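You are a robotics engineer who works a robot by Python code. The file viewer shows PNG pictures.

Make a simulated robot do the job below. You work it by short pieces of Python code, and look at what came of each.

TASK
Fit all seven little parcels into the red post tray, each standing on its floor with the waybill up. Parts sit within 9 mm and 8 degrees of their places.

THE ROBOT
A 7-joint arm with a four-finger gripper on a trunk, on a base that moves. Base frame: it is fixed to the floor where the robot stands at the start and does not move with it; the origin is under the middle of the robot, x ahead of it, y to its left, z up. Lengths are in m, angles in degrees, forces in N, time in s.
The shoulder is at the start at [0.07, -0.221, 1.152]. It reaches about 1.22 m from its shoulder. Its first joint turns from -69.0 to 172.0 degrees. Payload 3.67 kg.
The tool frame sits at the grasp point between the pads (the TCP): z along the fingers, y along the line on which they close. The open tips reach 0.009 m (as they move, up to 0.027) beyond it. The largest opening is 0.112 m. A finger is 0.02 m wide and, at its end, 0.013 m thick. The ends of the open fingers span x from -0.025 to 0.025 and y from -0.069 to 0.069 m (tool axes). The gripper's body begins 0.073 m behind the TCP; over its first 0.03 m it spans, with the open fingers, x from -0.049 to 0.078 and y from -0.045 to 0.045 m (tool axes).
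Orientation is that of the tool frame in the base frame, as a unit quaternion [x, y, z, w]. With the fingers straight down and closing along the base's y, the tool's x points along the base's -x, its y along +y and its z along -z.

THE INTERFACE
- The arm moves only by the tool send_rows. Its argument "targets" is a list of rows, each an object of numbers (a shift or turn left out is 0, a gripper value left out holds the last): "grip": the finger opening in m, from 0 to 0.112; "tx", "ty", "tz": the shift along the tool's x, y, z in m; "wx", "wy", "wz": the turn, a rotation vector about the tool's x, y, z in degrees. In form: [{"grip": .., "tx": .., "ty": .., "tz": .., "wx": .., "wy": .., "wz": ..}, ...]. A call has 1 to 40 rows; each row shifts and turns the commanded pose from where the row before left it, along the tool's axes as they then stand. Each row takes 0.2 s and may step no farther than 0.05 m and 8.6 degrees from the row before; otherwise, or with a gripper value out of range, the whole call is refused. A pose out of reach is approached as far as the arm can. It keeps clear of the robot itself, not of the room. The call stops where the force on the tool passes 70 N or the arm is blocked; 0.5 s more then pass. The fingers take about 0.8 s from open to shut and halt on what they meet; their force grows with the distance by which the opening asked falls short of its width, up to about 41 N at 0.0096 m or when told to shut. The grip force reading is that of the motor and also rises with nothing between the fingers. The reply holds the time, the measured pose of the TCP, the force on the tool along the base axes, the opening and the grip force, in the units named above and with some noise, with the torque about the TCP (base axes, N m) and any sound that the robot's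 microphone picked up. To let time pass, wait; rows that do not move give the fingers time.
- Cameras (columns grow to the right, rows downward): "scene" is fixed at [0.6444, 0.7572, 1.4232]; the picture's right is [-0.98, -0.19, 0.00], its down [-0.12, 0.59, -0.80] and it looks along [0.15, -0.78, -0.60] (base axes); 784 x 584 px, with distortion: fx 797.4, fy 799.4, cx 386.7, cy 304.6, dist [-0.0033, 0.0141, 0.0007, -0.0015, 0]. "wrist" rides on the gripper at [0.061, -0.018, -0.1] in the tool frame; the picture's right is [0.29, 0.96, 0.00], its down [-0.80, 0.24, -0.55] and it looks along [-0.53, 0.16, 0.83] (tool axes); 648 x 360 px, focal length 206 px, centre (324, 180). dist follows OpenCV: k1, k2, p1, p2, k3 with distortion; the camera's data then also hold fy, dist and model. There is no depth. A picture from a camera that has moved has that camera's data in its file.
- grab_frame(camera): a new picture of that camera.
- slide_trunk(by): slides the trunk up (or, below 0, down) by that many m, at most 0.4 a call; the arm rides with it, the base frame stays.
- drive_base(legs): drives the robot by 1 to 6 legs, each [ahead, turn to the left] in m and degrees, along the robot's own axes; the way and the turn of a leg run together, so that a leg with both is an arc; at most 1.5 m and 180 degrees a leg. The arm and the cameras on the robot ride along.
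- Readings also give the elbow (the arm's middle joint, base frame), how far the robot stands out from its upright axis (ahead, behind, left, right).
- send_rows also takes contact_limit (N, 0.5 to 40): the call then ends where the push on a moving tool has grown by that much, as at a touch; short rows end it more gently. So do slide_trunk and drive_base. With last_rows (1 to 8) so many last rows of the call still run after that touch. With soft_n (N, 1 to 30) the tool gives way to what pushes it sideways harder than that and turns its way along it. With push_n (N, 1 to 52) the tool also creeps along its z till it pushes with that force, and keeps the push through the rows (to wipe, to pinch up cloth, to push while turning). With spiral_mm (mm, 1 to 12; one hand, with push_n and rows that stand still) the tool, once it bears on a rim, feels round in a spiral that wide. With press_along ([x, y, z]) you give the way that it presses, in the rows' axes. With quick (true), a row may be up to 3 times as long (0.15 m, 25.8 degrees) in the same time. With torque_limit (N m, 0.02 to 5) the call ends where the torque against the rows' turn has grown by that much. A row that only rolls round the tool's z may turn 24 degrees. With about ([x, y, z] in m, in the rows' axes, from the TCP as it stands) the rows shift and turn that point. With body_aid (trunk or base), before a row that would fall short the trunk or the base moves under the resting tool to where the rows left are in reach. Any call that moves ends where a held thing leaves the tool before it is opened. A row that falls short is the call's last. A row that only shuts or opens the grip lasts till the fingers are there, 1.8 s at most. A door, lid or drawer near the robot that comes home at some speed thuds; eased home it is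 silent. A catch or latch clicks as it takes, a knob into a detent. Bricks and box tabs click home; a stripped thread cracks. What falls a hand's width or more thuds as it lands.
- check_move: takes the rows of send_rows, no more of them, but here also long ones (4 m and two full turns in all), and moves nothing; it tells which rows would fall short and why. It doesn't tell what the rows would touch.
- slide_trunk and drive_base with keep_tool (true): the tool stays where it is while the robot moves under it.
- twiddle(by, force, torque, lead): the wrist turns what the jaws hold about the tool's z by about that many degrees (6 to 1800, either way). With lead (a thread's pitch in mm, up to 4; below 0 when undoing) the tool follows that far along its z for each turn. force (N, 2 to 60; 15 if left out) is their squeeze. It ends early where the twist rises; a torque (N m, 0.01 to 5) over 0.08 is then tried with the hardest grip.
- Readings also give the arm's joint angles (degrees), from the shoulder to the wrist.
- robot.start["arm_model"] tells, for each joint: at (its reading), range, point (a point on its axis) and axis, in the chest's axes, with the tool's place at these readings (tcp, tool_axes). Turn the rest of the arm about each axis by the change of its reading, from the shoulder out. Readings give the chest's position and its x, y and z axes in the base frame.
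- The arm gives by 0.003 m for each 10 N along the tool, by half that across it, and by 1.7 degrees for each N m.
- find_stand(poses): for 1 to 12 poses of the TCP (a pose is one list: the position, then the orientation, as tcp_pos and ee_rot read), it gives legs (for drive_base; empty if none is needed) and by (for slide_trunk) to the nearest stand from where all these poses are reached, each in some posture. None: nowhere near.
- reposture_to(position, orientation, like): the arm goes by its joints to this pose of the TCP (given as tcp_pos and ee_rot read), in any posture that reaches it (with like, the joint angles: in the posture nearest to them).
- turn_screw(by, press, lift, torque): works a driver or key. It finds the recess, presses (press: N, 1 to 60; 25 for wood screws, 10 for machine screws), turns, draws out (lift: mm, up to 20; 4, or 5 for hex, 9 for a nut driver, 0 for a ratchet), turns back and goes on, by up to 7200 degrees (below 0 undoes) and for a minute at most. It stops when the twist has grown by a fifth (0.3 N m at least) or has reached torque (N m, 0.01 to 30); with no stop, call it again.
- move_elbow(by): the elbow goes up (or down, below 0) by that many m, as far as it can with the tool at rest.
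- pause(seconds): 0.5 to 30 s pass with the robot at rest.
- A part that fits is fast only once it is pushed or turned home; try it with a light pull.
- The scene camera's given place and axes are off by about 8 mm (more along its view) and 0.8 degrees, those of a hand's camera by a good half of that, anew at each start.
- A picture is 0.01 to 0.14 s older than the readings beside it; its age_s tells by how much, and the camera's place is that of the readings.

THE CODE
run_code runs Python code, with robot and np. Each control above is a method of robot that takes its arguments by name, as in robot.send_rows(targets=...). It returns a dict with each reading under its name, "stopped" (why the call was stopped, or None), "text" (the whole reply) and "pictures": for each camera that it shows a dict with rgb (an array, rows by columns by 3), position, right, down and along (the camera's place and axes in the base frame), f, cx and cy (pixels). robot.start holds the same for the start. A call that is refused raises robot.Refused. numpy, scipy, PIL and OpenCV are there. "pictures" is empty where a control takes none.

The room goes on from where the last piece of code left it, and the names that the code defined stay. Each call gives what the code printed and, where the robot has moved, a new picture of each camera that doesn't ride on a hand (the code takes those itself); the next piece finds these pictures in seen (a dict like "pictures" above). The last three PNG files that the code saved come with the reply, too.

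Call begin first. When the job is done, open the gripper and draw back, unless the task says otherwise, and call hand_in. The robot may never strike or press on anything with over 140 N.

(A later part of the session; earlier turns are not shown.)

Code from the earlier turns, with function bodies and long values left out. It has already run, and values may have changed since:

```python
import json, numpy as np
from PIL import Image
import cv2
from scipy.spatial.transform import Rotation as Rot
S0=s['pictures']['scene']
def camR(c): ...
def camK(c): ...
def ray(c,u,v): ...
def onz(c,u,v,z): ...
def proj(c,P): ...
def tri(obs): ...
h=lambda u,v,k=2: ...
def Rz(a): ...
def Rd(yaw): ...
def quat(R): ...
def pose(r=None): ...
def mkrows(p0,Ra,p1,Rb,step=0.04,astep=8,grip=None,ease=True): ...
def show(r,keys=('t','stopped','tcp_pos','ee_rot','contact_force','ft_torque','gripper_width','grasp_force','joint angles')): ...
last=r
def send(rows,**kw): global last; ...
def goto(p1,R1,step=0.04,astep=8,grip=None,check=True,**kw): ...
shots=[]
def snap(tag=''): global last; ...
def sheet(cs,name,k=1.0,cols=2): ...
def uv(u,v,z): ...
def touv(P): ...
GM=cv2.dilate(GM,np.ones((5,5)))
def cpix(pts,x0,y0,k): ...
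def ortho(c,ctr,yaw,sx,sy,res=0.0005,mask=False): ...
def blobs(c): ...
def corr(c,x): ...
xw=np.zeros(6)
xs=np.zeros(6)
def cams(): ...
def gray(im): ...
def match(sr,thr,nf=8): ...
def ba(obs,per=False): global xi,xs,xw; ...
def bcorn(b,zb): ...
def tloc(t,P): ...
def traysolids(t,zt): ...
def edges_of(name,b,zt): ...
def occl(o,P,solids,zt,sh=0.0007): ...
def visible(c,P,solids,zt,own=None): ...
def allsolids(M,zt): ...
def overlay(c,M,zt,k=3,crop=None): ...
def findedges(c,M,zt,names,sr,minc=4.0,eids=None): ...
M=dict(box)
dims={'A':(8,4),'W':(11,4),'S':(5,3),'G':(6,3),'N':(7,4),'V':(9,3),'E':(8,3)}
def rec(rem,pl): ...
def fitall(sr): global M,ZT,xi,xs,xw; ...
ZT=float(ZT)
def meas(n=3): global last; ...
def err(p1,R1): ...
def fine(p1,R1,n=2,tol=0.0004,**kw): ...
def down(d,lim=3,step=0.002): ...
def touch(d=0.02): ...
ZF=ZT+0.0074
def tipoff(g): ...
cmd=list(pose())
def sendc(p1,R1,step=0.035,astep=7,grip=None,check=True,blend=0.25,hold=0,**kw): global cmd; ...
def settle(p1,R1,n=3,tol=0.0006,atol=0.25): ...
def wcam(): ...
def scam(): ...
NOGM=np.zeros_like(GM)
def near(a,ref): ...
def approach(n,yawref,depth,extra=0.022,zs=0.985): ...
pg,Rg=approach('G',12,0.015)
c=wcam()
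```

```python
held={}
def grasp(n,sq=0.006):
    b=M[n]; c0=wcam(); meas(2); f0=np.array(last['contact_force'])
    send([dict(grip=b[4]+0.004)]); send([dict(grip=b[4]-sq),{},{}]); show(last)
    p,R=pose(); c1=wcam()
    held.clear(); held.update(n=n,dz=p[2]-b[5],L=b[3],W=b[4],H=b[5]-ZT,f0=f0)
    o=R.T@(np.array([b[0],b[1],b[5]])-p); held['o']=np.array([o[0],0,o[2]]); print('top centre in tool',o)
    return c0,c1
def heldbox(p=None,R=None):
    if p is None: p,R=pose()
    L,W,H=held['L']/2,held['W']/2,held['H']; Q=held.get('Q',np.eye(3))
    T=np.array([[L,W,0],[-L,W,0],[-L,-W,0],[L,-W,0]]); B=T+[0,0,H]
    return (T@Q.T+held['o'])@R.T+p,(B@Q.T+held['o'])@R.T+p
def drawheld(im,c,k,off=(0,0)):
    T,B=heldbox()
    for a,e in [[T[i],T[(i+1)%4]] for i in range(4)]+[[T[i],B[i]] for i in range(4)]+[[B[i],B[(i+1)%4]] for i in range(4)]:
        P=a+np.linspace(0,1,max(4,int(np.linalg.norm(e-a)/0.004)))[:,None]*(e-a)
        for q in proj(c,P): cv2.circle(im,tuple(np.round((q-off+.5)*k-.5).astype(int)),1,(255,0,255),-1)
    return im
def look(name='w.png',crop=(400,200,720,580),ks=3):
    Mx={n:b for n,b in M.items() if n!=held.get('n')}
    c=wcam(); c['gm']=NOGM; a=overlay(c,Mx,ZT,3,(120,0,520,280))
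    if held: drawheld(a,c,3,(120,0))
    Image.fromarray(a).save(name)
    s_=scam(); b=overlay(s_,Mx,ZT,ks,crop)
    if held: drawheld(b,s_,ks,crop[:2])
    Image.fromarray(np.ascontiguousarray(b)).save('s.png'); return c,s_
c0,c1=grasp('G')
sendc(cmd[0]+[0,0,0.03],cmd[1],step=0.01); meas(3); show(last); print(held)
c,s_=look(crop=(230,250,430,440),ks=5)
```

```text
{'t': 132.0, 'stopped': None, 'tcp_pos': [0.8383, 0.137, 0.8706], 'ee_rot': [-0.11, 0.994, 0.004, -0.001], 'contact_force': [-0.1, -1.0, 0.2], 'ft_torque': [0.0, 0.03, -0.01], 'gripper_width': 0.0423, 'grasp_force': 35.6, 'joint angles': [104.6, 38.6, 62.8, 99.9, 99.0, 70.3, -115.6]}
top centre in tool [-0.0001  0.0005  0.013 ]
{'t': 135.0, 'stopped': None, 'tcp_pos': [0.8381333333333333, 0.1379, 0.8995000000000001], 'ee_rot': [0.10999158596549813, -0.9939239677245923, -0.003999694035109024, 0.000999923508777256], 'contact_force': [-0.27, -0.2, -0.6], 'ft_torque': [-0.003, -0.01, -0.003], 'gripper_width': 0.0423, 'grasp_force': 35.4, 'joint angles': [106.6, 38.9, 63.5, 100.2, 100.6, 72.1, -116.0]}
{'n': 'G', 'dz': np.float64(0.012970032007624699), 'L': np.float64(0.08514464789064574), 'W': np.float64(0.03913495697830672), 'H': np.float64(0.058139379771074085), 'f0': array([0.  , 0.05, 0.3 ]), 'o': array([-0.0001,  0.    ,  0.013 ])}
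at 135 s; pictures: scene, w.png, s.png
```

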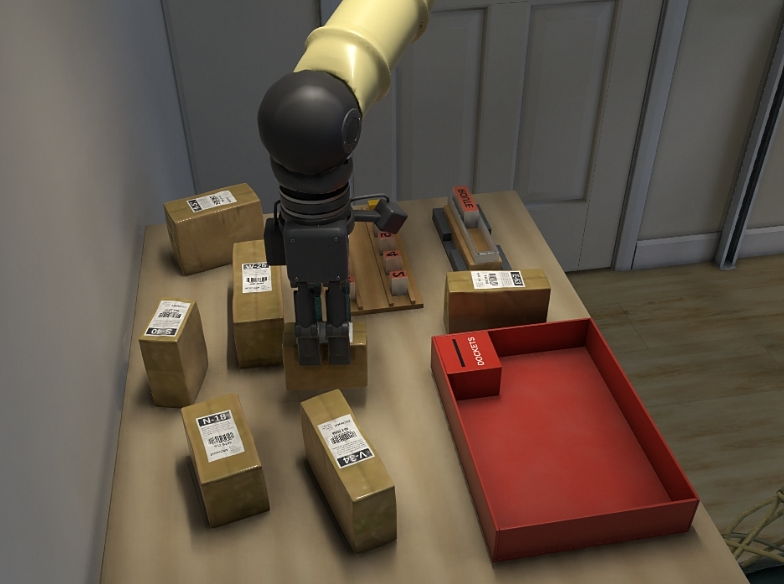

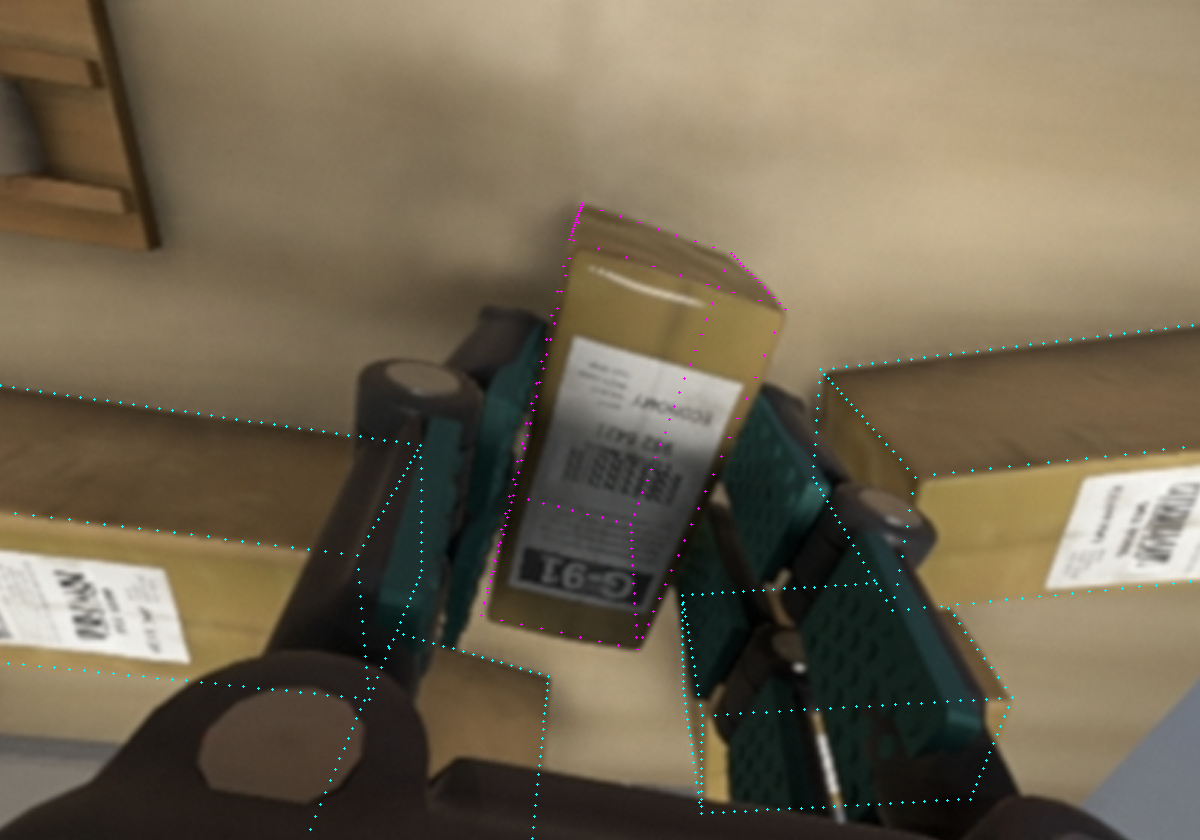

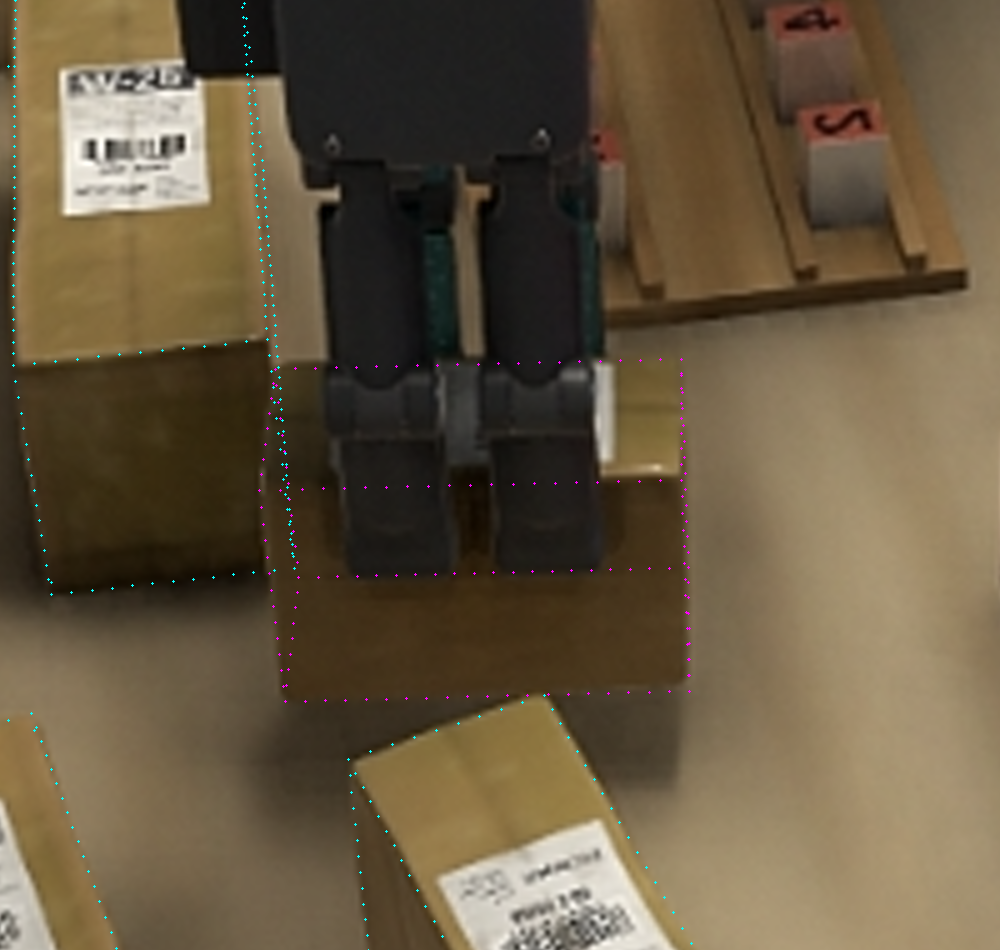

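```python
def TY(): return np.degrees(M['T'][2])
def tp(u,v,z): return tloc(M['T'],np.array([u,v,z]))[0]
def tot(P): return (np.array(P)-[M['T'][0],M['T'][1],0])@Rz(TY())
UI=M['T'][3]/2-M['T'][6]; VI=M['T'][4]/2-M['T'][6]; print(UI,VI)
def tcp_for(u,v,zb,yaw):
    R=Rd(yaw); top=tp(u,v,zb+held['H']); return top-R@held['o'],R
def where():
    T,B=heldbox(); t=tot(T.mean(0)); b=tot(B.mean(0)); e=T[0]-T[1]
    return 'top %s bot %s zb-floor %.1f yaw %.2f F %s'%((t[:2]*1000).round(1),(b[:2]*1000).round(1),(b[2]-ZF)*1000,(np.degrees(np.arctan2(e[1],e[0]))-TY()+45)%90-45,touv(last['contact_force']).round(1))
def carry(u,v,yaw,zb,zbs=0.925):
    p,R=tcp_for(u,v,zb,yaw); zs=p[2]-zb+zbs
    sendc([*cmd[0][:2],zs],cmd[1],step=0.025); sendc([p[0],p[1],zs],R,step=0.03,astep=6); sendc(p,R,step=0.015); print(settle(p,R),last['joint angles']); print(where())
uG,vG=UI-0.021-0.006,VI-0.0435-0.006
carry(uG,vG,TY()-90,0.852)
c,s_=look(crop=(420,330,640,570),ks=4)
```

```text
0.09048521767761668 0.12774600459296823
(array([ 1.6 , -0.2 ,  0.81]), array([ 0.51,  0.07, -0.18])) [116.2, 23.2, 59.3, 115.5, 105.1, 63.5, -9.0]
top [61.9 78.3] bot [62.  77.8] zb-floor 44.3 yaw 0.18 F [ 0.6  0.1 -0.2]
at 144 s; pictures: scene, w.png, s.png
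```

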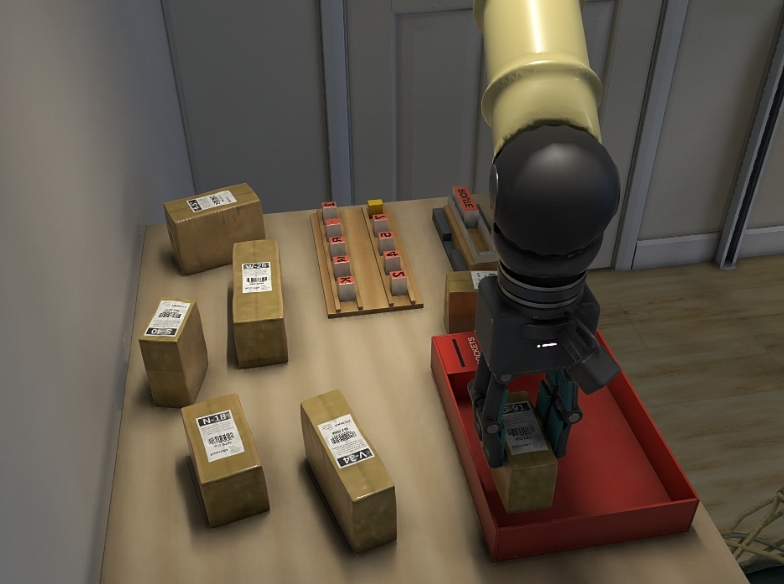

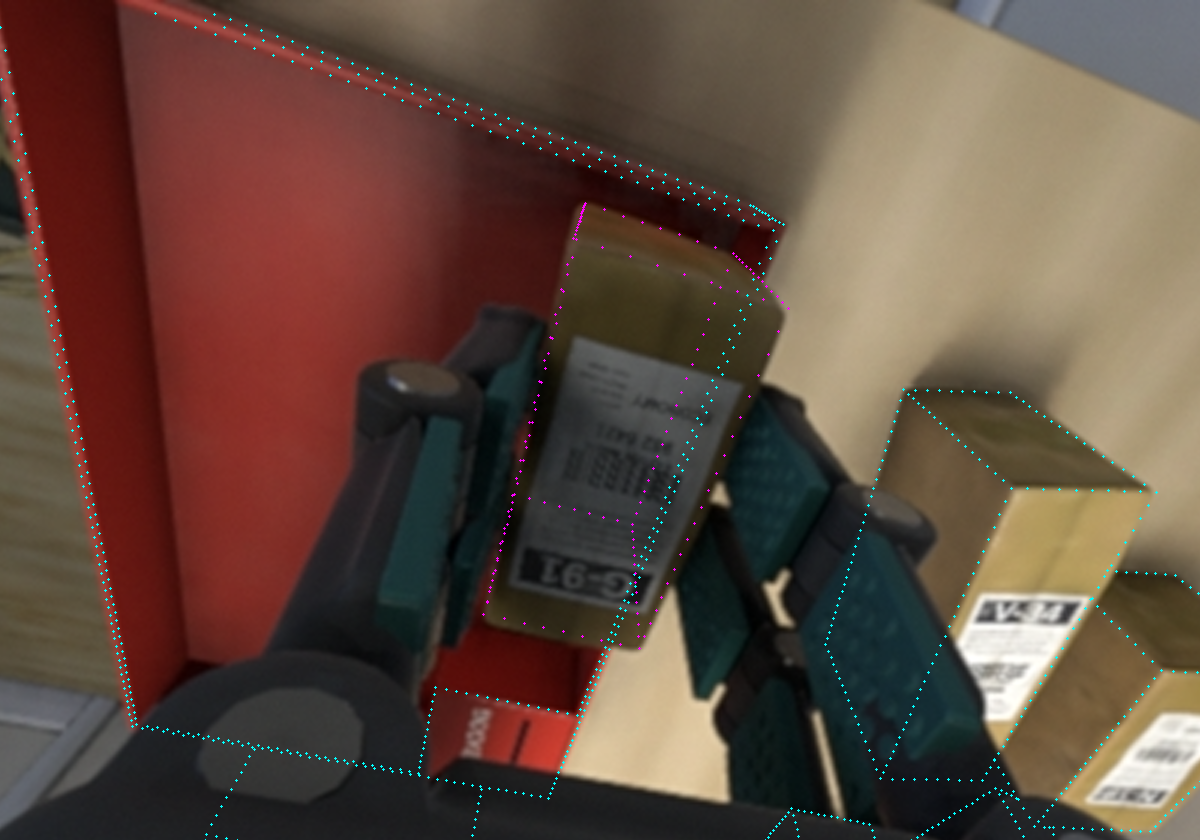

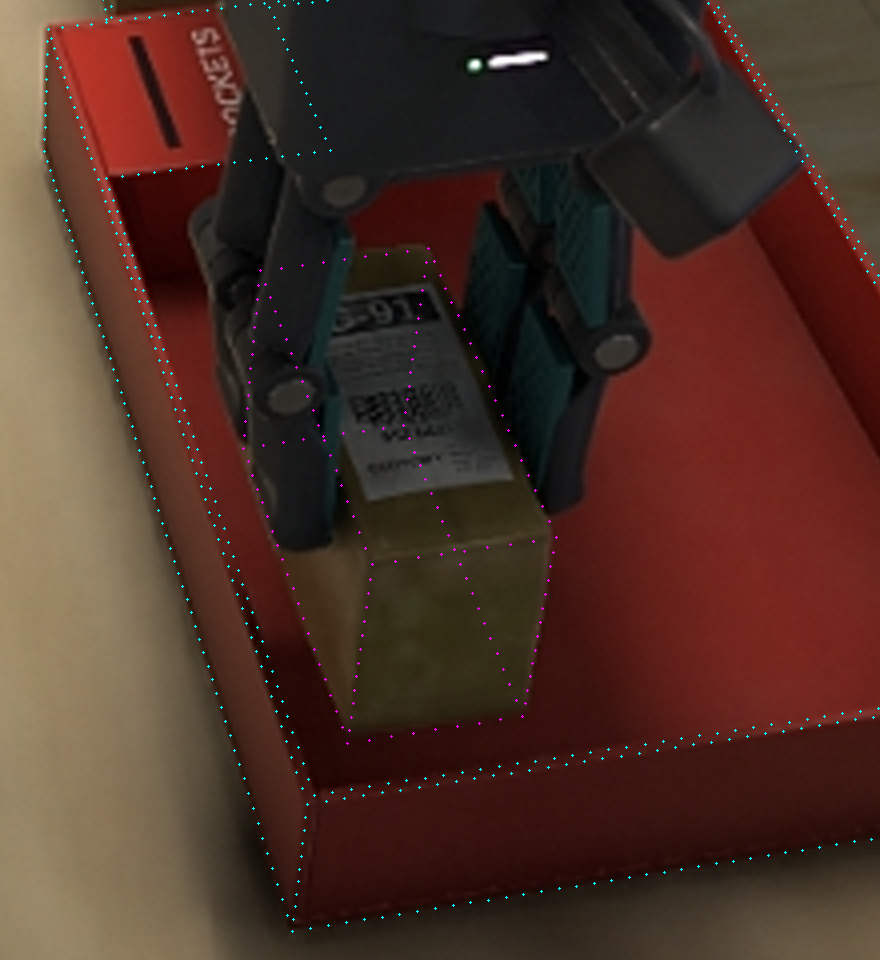

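```python
def mv(u,v,zb,yaw,step=0.003,lim=4,hold=1):
    p,R=tcp_for(u,v,zb,yaw); r=sendc(p,R,step=step,contact_limit=lim,hold=hold,check=False,blend=0.15); print(where()); return r
def feel(du,dv,d=0.010,lim=2.5,step=0.0005):
    dirw=Rz(TY())@np.array([du,dv,0.]); r=sendc(cmd[0]+dirw*d,cmd[1],step=step,contact_limit=lim,check=False,blend=0); print('feel',r['stopped'] is not None,where()); meas(2); print('    ',where()); return r
yG=TY()-90
r=mv(uG,vG,ZF+0.004,yG)
if not r['stopped']:
    feel(1,0)
    c,s_=look(crop=(420,330,640,570),ks=4)
```

```text
top [62.  77.9] bot [62.1 77.3] zb-floor 4.9 yaw 0.18 F [-0.1  0.1 -0.2]
STOPPED stopped in row 14: the force on the tool changed by as much as was asked; the commanded pose now lies on the row's line, as far along as the tool got
feel True top [69.4 78.4] bot [69.4 78.1] zb-floor 3.8 yaw 0.02 F [-1.5  0.  -0.9]
     top [69.4 78.4] bot [69.4 78.1] zb-floor 3.8 yaw 0.02 F [-2.8 -1.2 -0.5]
at 152 s; pictures: scene, w.png, s.png
```

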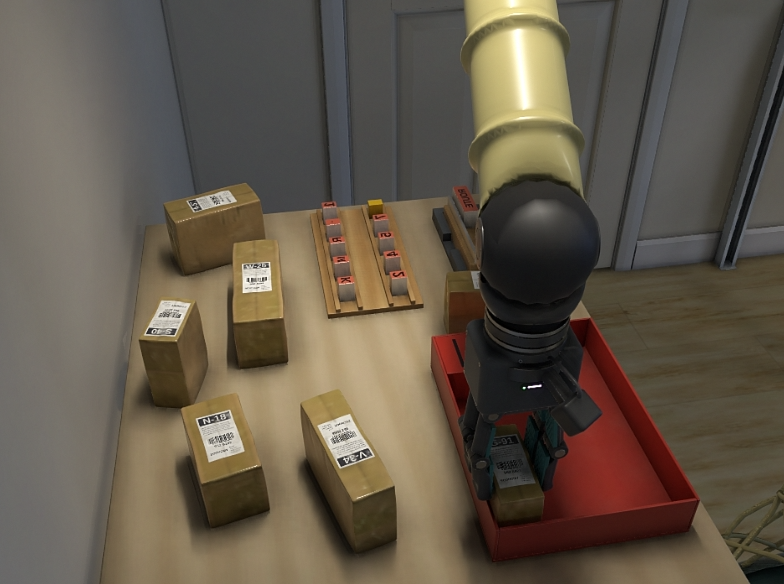

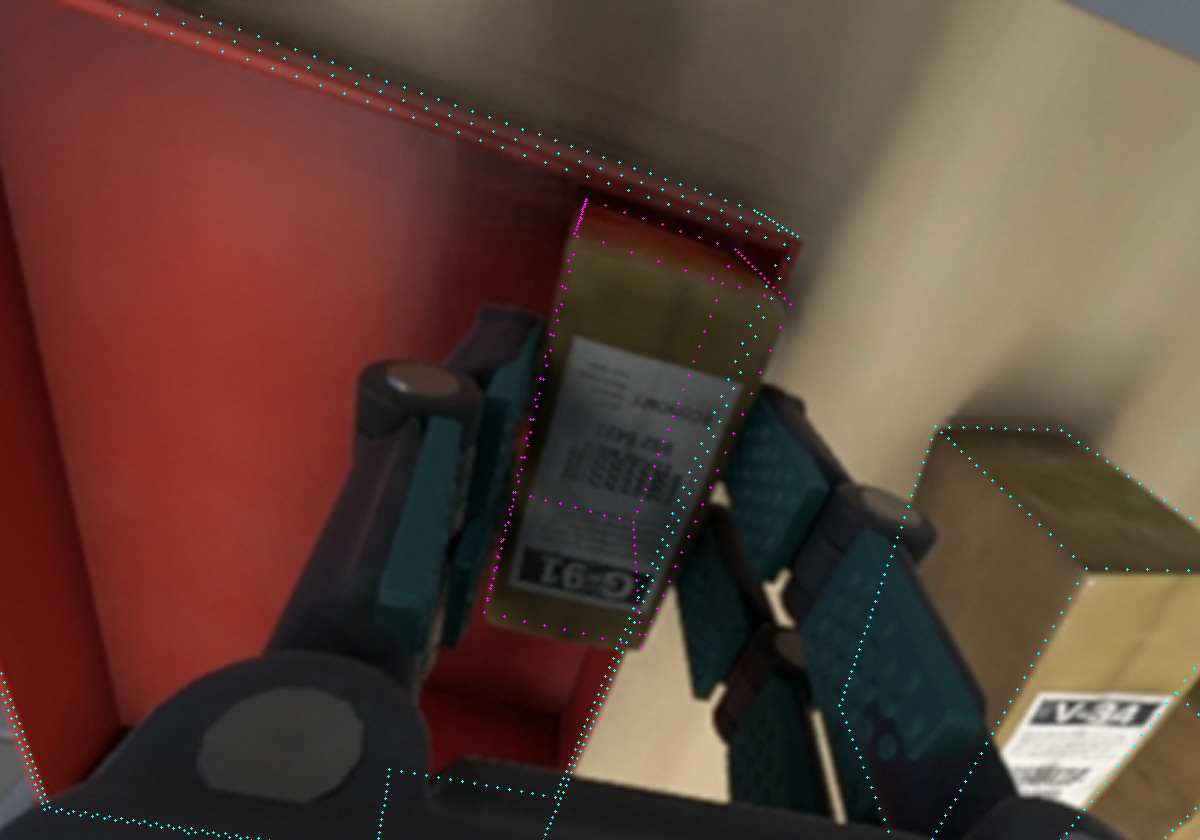

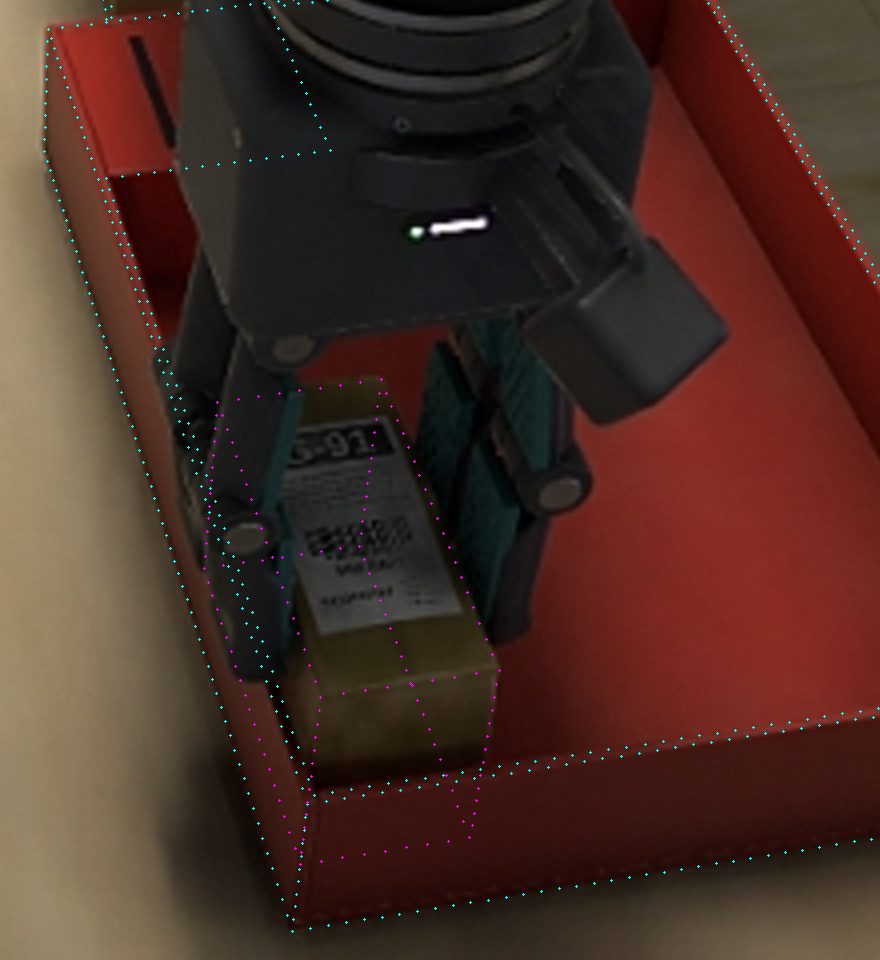

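```python
def shift(du,dv,dz=0,**kw):
    r=sendc(cmd[0]+Rz(TY())@np.array([du,dv,dz]),cmd[1],check=False,blend=0,hold=2,**kw); print(where()); return r
shift(-0.0012,0)
feel(0,1)
```

```text
top [68.5 77.3] bot [68.5 76.9] zb-floor 4.5 yaw 0.18 F [-0.2  1.2 -1.6]
STOPPED stopped in row 16: the force on the tool changed by as much as was asked; the commanded pose now lies on the row's line, as far along as the tool got
feel True top [67.3 83.5] bot [67.3 83. ] zb-floor 4.5 yaw 0.18 F [-0.8 -0.6 -1. ]
     top [67.2 83.4] bot [67.2 83. ] zb-floor 4.5 yaw 0.18 F [-0.2  0.5 -0.6]
at 157 s; pictures: scene
```

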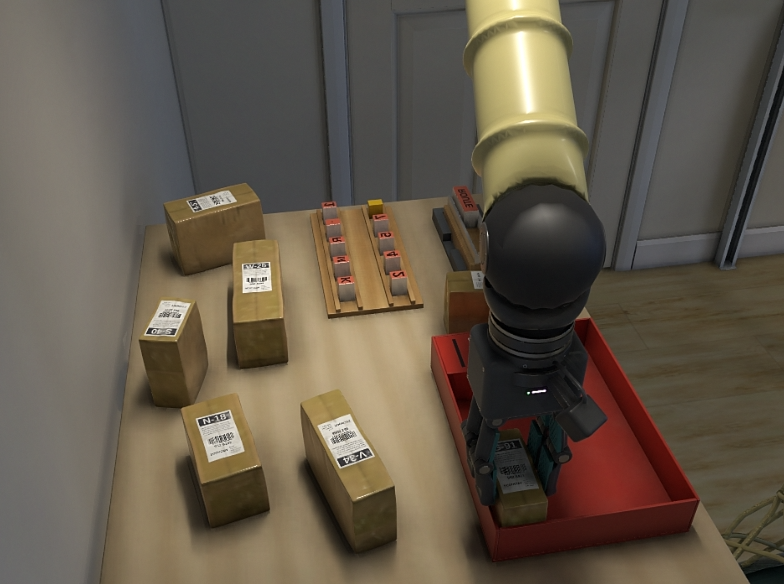

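```python
feel(0,1,0.004,3)
feel(1,0,0.004,2.5)
r=sendc(cmd[0]+[0,0,-0.008],cmd[1],step=0.0007,contact_limit=4,check=False,blend=0); meas(2); print(where()); show(last)
```

```text
STOPPED stopped in row 4: the force on the tool changed by as much as was asked; the commanded pose now lies on the row's line, as far along as the tool got
feel True top [67.3 83.6] bot [67.3 83.1] zb-floor 4.8 yaw 0.18 F [ 0.6 -0.7 -0.6]
     top [67.3 83.5] bot [67.3 83.1] zb-floor 4.8 yaw 0.18 F [-0.4  0.  -0.4]
STOPPED stopped in row 4: the force on the tool changed by as much as was asked; the commanded pose now lies on the row's line, as far along as the tool got
feel True top [68.2 83.6] bot [68.2 83.2] zb-floor 4.8 yaw 0.18 F [ 0.8 -1.7 -0.7]
     top [68.2 83.6] bot [68.2 83.1] zb-floor 4.7 yaw 0.18 F [ 0.  -0.4 -0.6]
STOPPED stopped in row 10: the force on the tool changed by as much as was asked; the commanded pose now lies on the row's line, as far along as the tool got
top [69.5 83.7] bot [69.5 83.6] zb-floor -1.3 yaw 0.09 F [-0.5 -0.2  0.6]
{'t': 165.2, 'stopped': None, 'tcp_pos': [0.6377, 0.264, 0.8767], 'ee_rot': [0.5657220159269778, 0.8245948112009835, -0.0009995088620617983, 0.0009995088620617983], 'contact_force': [-0.4, -0.35, 0.65], 'ft_torque': [0.02, -0.01, 0.0], 'gripper_width': 0.0423, 'grasp_force': 35.6, 'joint angles': [113.0, 21.3, 57.2, 114.1, 101.7, 60.7, -7.8]}
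at 165 s; pictures: scene
```

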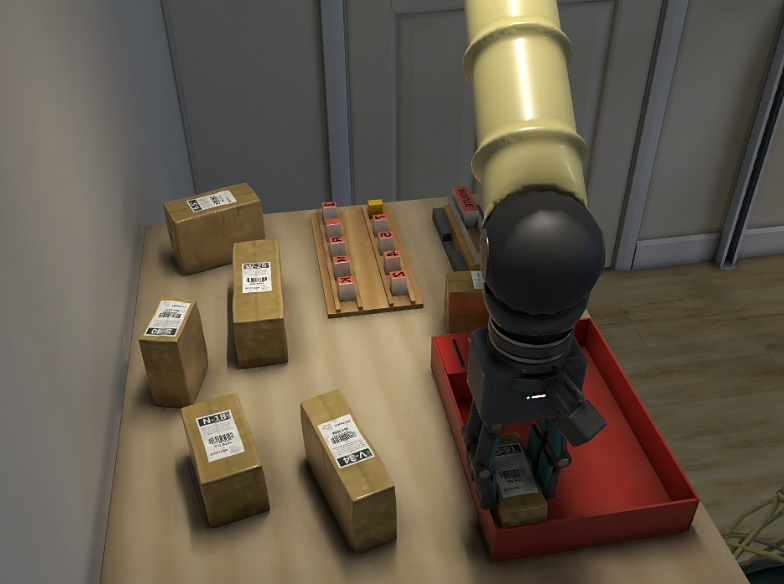

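```python
def release(extra=0.012,up=0.07):
    T,B=heldbox(); n=held['n']; e=T[0]-T[1]; w=last['gripper_width']
    send([dict(grip=w+0.002)]); send([dict(grip=w+extra),{}]); show(last,('tcp_pos','contact_force','gripper_width','grasp_force'))
    M[n]=np.array([*T.mean(0)[:2],np.arctan2(e[1],e[0]),held['L'],held['W'],ZT+0.0065+held['H']]); held.clear()
    r=sendc(cmd[0]+[0,0,0.022],cmd[1],step=0.004,contact_limit=5,check=False)
    if not r['stopped']: sendc(cmd[0]+[0,0,up-0.022],cmd[1],step=0.025,grip=0.08)
    return r
M0={n:b.copy() for n,b in M.items()}
release()
c,s_=look(crop=(420,330,640,570),ks=4)
```

```text
{'tcp_pos': [0.637, 0.2636, 0.8769], 'contact_force': [0.3, 0.1, -0.2], 'gripper_width': 0.0546, 'grasp_force': 0.0}
at 169 s; pictures: scene, w.png, s.png
```

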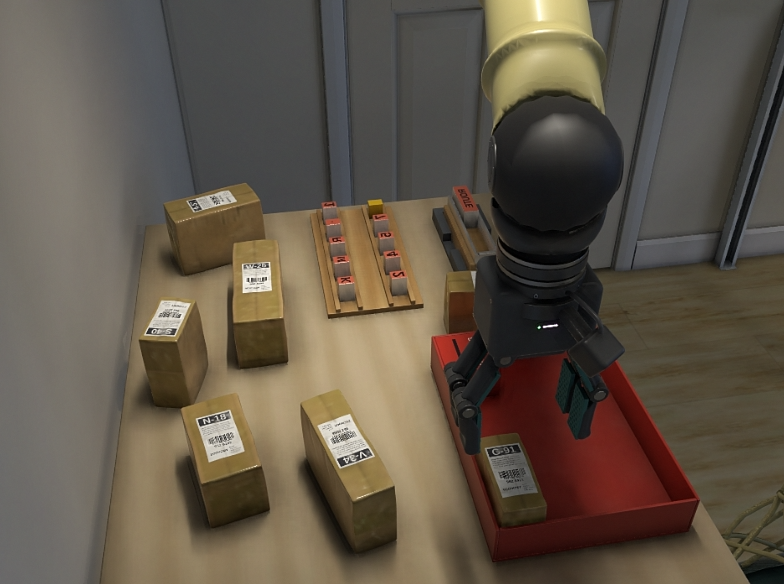

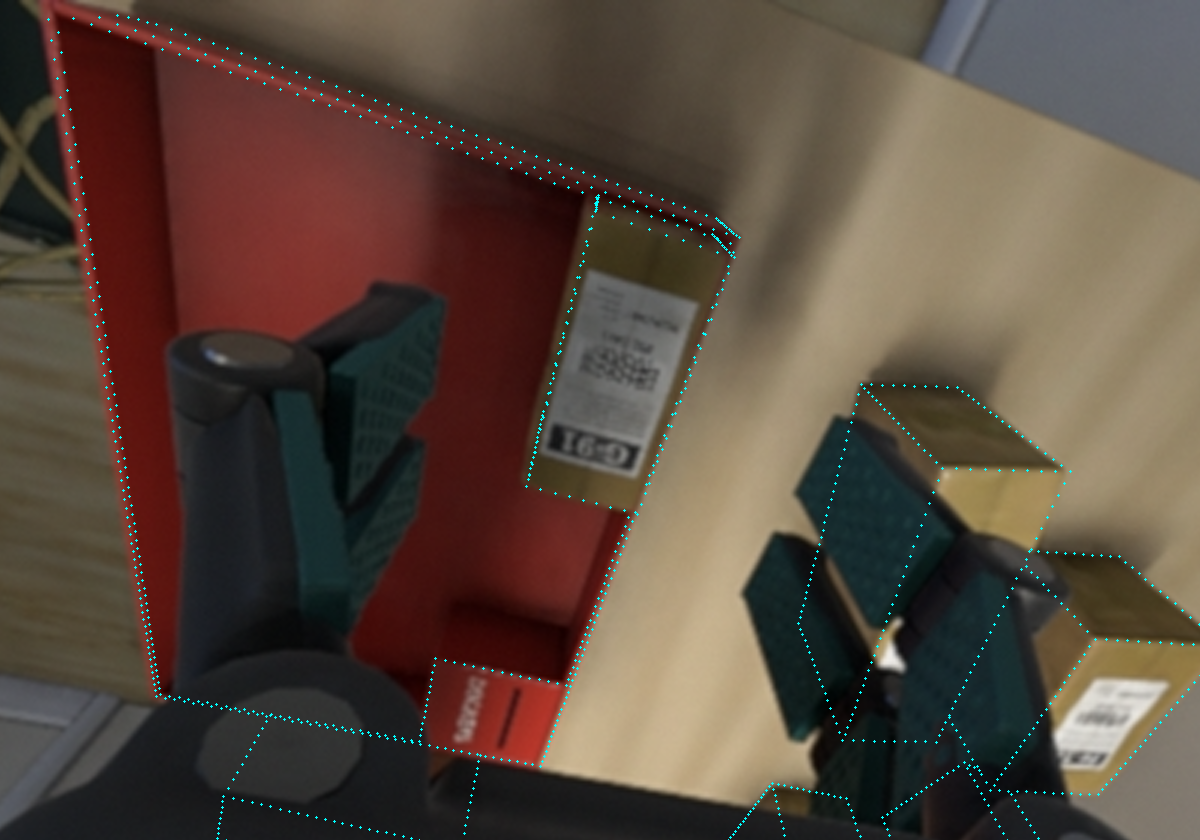

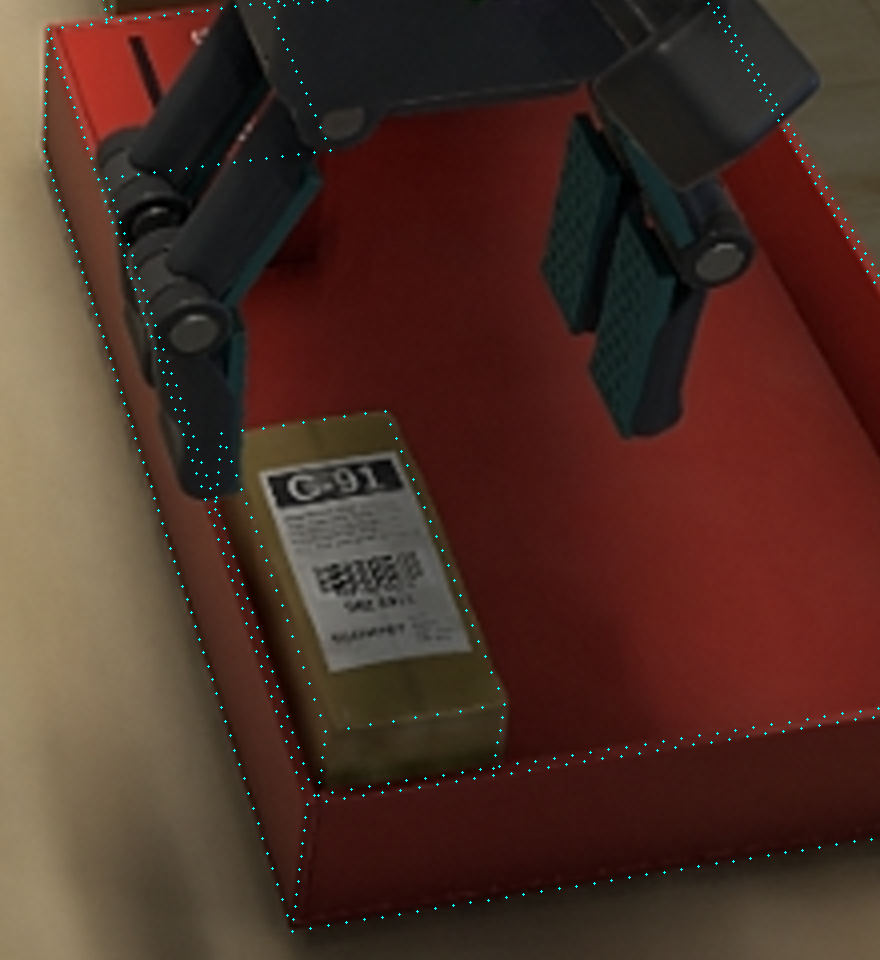

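```python
ZF=ZT+0.0063
CD={n:(0.015*a-0.003,0.015*b-0.003) for n,(a,b) in dims.items()}
def grasp(n,sq=0.0065):
    b=M[n]; w=CD[n][1]
    send([dict(grip=w+0.004)]); send([dict(grip=w-sq),{},{}]); show(last)
    p,R=pose(); held.clear(); held.update(n=n,L=b[3],W=b[4],H=b[5]-ZT)
    o=R.T@(np.array([b[0],b[1],b[5]])-p); held['o']=np.array([o[0],0,o[2]]); print('top centre in tool',o)
def pick(n,yawref,depth,extra=0.022):
    pg,Rg=approach(n,yawref,depth,extra)
    r=sendc(pg,Rg,step=0.003,contact_limit=5,hold=1)
    if r['stopped']: show(r); return False
    print(settle(pg,Rg)); grasp(n)
    sendc(cmd[0]+[0,0,0.03],cmd[1],step=0.01); meas(2); show(last); return True
def cropat(P,w=110,h_=110):
    q=proj(corr(S0,xs),P)[0]; x=int(np.clip(q[0],w,784-w)); y=int(np.clip(q[1],h_,584-h_)); return (x-w,y-h_,x+w,y+h_)
pick('N',-57,0.019)
c,s_=look(crop=cropat(pose()[0]-[0,0,0.03]),ks=4)
```

```text
hover (array([0.57, 0.2 , 0.21]), array([ 0.16, -0.01, -0.15])) [105.0, 21.6, 61.0, 78.6, 109.1, 70.9, -53.2]
(array([0.74, 0.35, 0.51]), array([-0.16,  0.01,  0.16]))
{'t': 183.0, 'stopped': None, 'tcp_pos': [0.9052, 0.27, 0.8688], 'ee_rot': [0.476, 0.879, 0.001, -0.001], 'contact_force': [-0.1, 0.2, 0.4], 'ft_torque': [0.0, 0.0, 0.01], 'gripper_width': 0.0575, 'grasp_force': 25.0, 'joint angles': [103.3, 21.4, 60.5, 78.3, 108.2, 69.1, -52.8]}
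top centre in tool [0.     0.0007 0.0062]
{'t': 185.7, 'stopped': None, 'tcp_pos': [0.90545, 0.27165, 0.898], 'ee_rot': [0.47618527211328965, 0.87934213064618, 0.00100038922712876, -0.00200077845425752], 'contact_force': [-0.7, 0.45, -1.35], 'ft_torque': [-0.005, 0.01, 0.005], 'gripper_width': 0.0575, 'grasp_force': 24.9, 'joint angles': [105.0, 21.7, 61.3, 78.5, 109.3, 70.9, -53.0]}
at 186 s; pictures: scene, w.png, s.png
```

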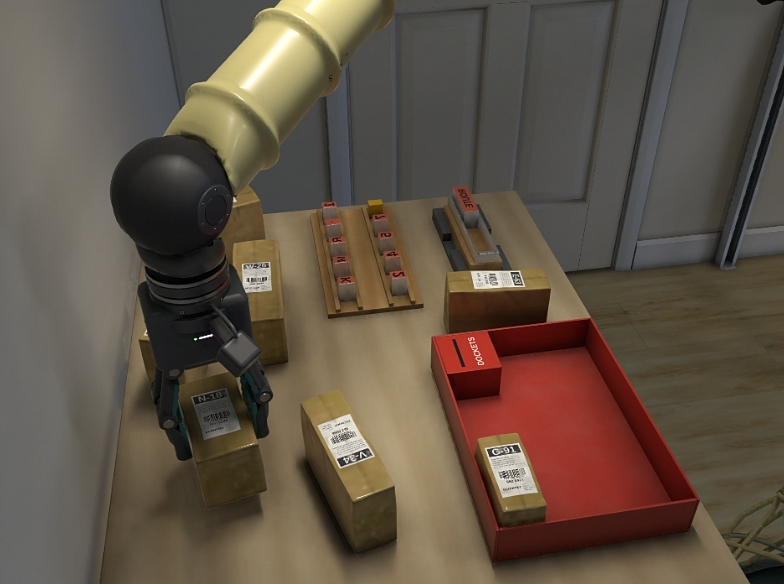

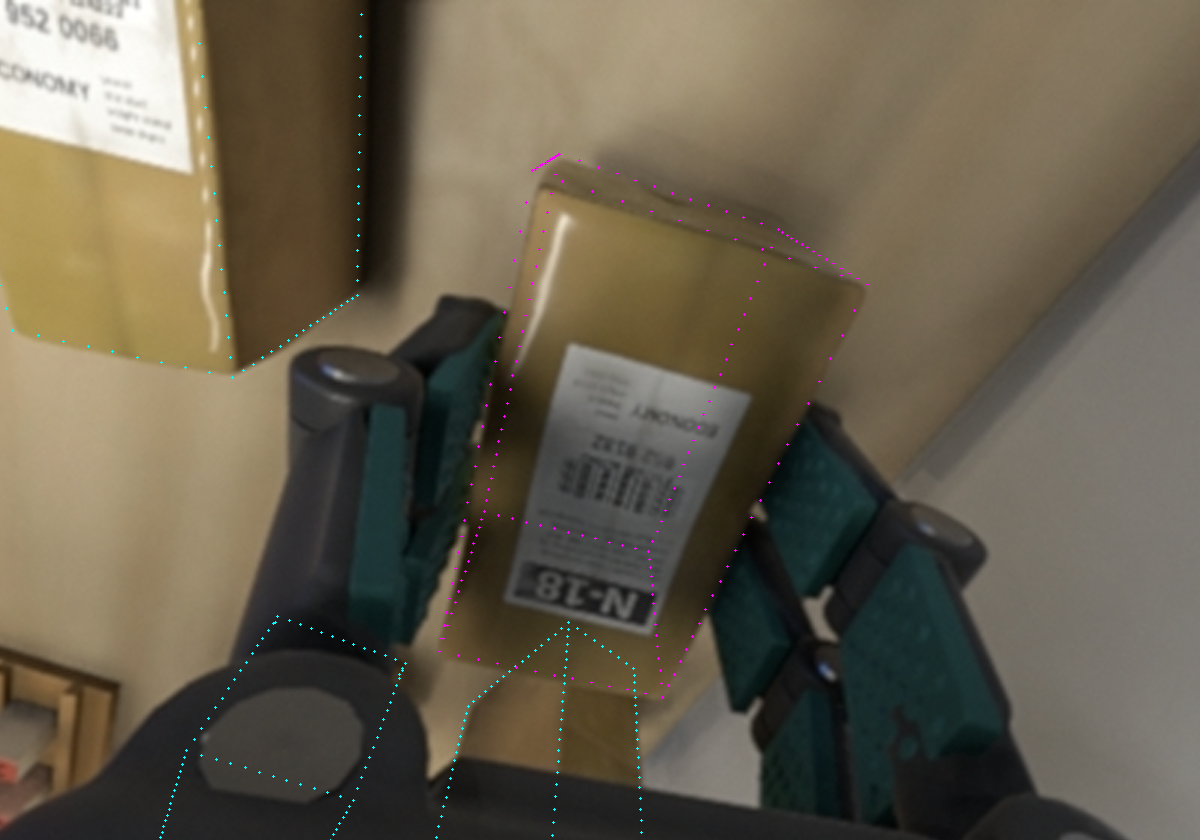

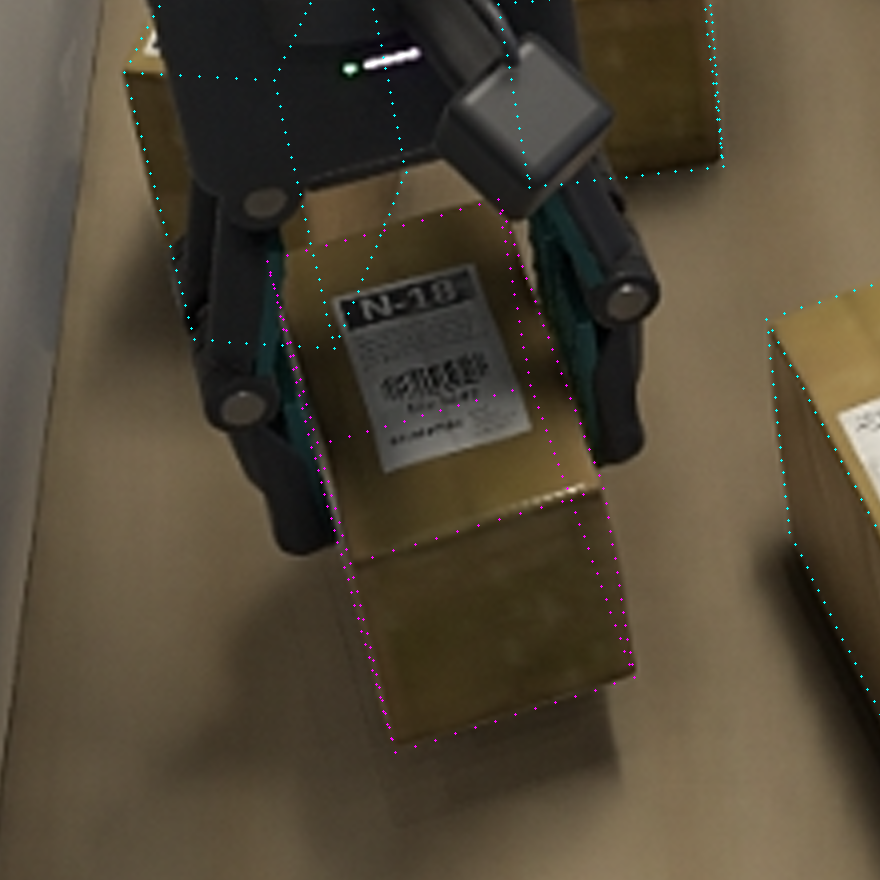

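```python
yN=TY()-90; uN,vN=0.058,-0.0143
carry(uN,vN,yN,0.870)
c,s_=look(crop=(400,300,640,570),ks=4)
```

```text
(array([ 0.26, -0.05,  0.01]), array([ 0.04, -0.25,  0.07])) [118.9, 33.9, 57.0, 120.2, 104.2, 65.4, -14.7]
top [ 57.7 -14.3] bot [ 57.4 -14.3] zb-floor 64.2 yaw -0.07 F [ 0.3  0.1 -2.3]
at 193 s; pictures: scene, w.png, s.png
```

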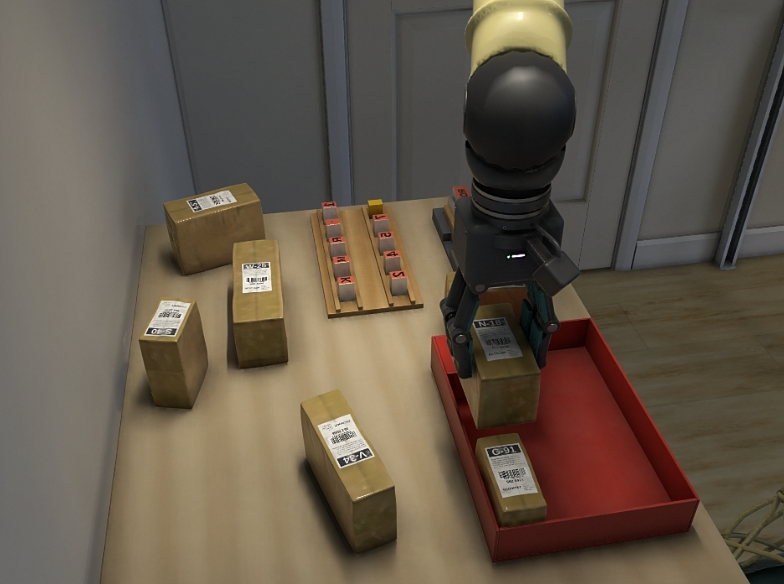

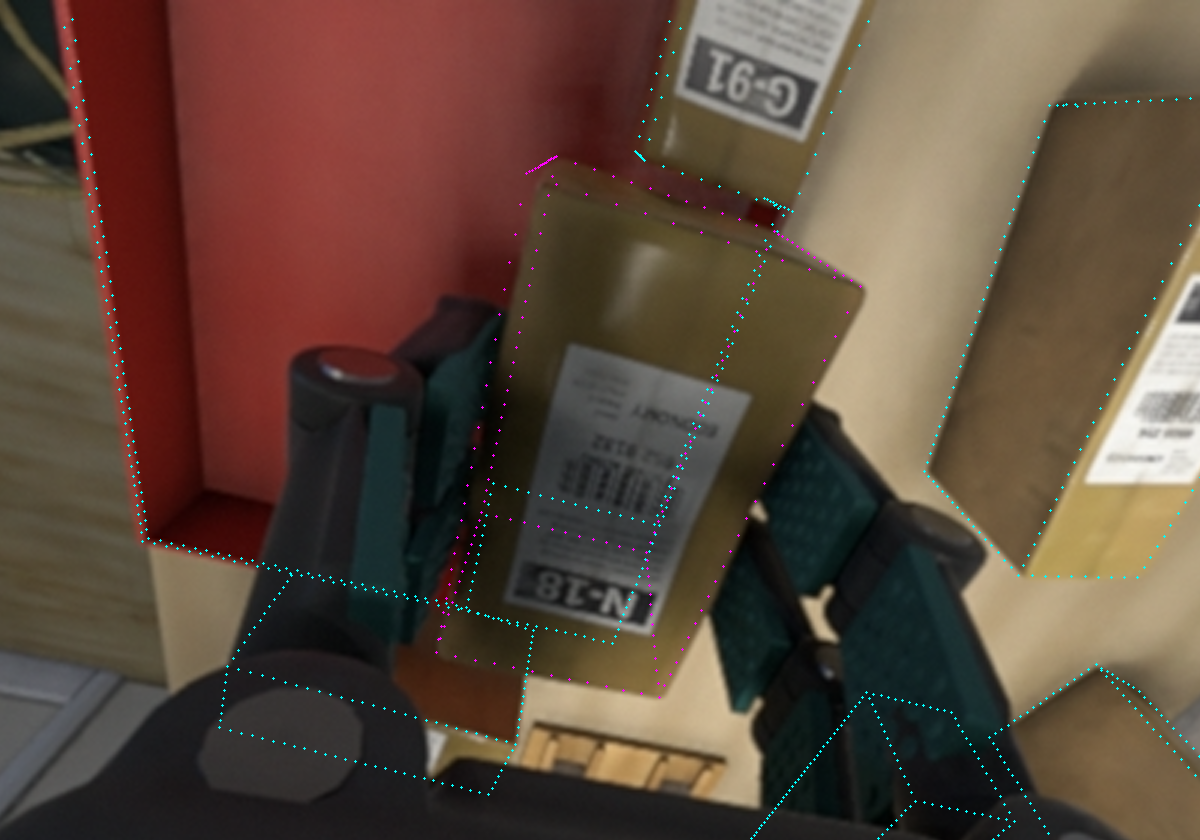

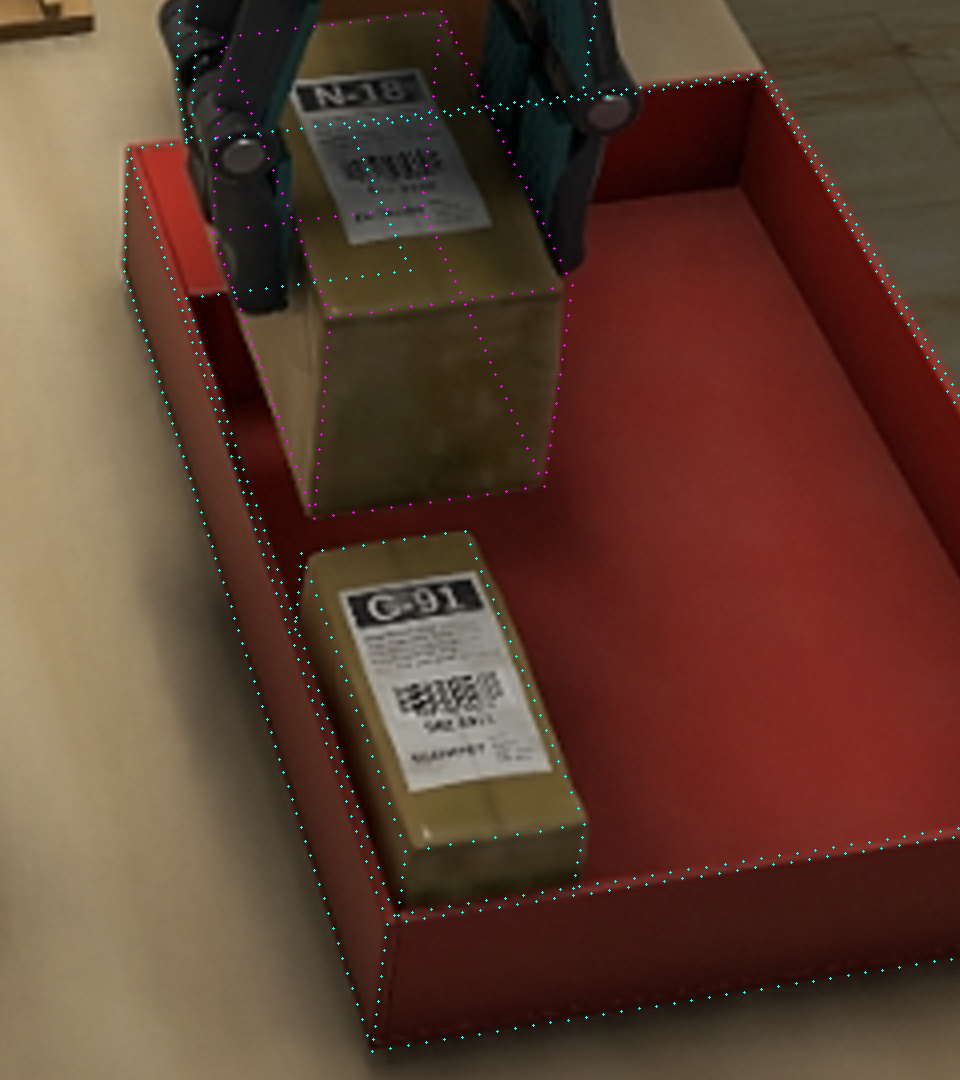

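```python
r=mv(uN,vN,ZF+0.035,yN,step=0.002)
if not r['stopped']: r=mv(uN,vN,ZF+0.004,yN)
if not r['stopped']:
    feel(0,-1,0.006,2.8); shift(0,0.0008); feel(1,0,0.008,2.8)
```

```text
top [ 58.9 -14.4] bot [ 58.7 -14.4] zb-floor 35.2 yaw -0.07 F [-0.8 -0.5 -1.7]
top [ 58.8 -15.2] bot [ 58.6 -15.3] zb-floor 5.5 yaw -0.07 F [-0.1 -1.  -1.6]
STOPPED stopped in row 6: the force on the tool changed by as much as was asked; the commanded pose now lies on the row's line, as far along as the tool got
feel True top [ 58.9 -16.1] bot [ 58.8 -15.9] zb-floor 4.4 yaw -0.07 F [ 1.   1.8 -0.8]
     top [ 58.9 -16.2] bot [ 58.8 -15.9] zb-floor 4.4 yaw -0.07 F [ 0.4  2.4 -1. ]
top [ 58.6 -15.6] bot [ 58.5 -15.5] zb-floor 4.4 yaw -0.07 F [-0.5 -0.2 -0.7]
STOPPED stopped in row 9: the force on the tool changed by as much as was asked; the commanded pose now lies on the row's line, as far along as the tool got
feel True top [ 61.9 -16.7] bot [ 61.6 -16.4] zb-floor 5.7 yaw -0.23 F [-1.5  1.7 -1.6]
     top [ 61.9 -16.5] bot [ 61.7 -16.3] zb-floor 5.6 yaw -0.23 F [-2.2  0.1 -1.2]
at 206 s; pictures: scene
```

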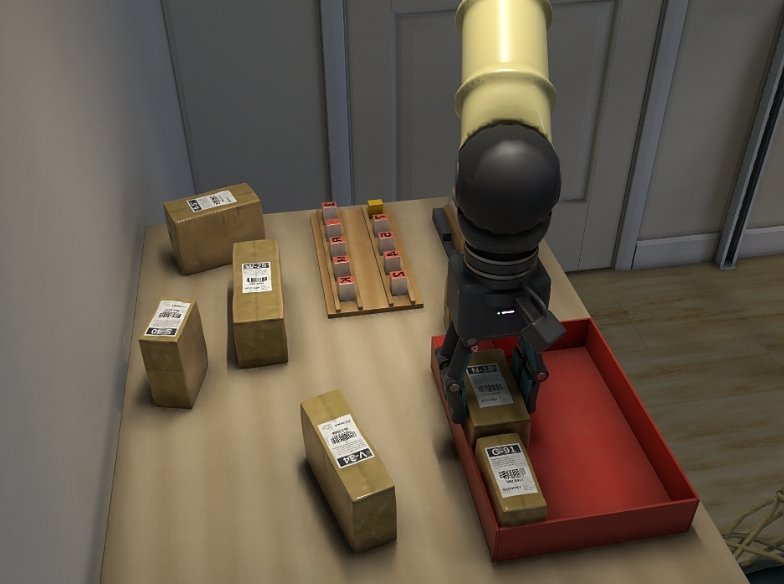

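```python
def setdown(d=0.009,lim=4):
    r=sendc(cmd[0]+[0,0,-d],cmd[1],step=0.0007,contact_limit=lim,check=False,blend=0); meas(2); print(where())
    return r['stopped'] is not None and heldbox()[1][:,2].mean()-ZF<0.0012
shift(-0.0005,0.0004)
if setdown():
    release(); c,s_=look(crop=(400,300,640,570),ks=4)
```

```text
top [ 60.4 -14.9] bot [ 60.3 -14.6] zb-floor 6.0 yaw -0.07 F [ 0.6 -0.2 -1.5]
STOPPED stopped in row 10: the force on the tool changed by as much as was asked; the commanded pose now lies on the row's line, as far along as the tool got
top [ 61.  -16.7] bot [ 60.8 -16.6] zb-floor -0.3 yaw -0.07 F [ 0.  -0.3 -0.5]
{'tcp_pos': [0.6663, 0.1674, 0.8751], 'contact_force': [0.5, 0.0, -0.1], 'gripper_width': 0.0696, 'grasp_force': 0.3}
at 214 s; pictures: scene, w.png, s.png
```

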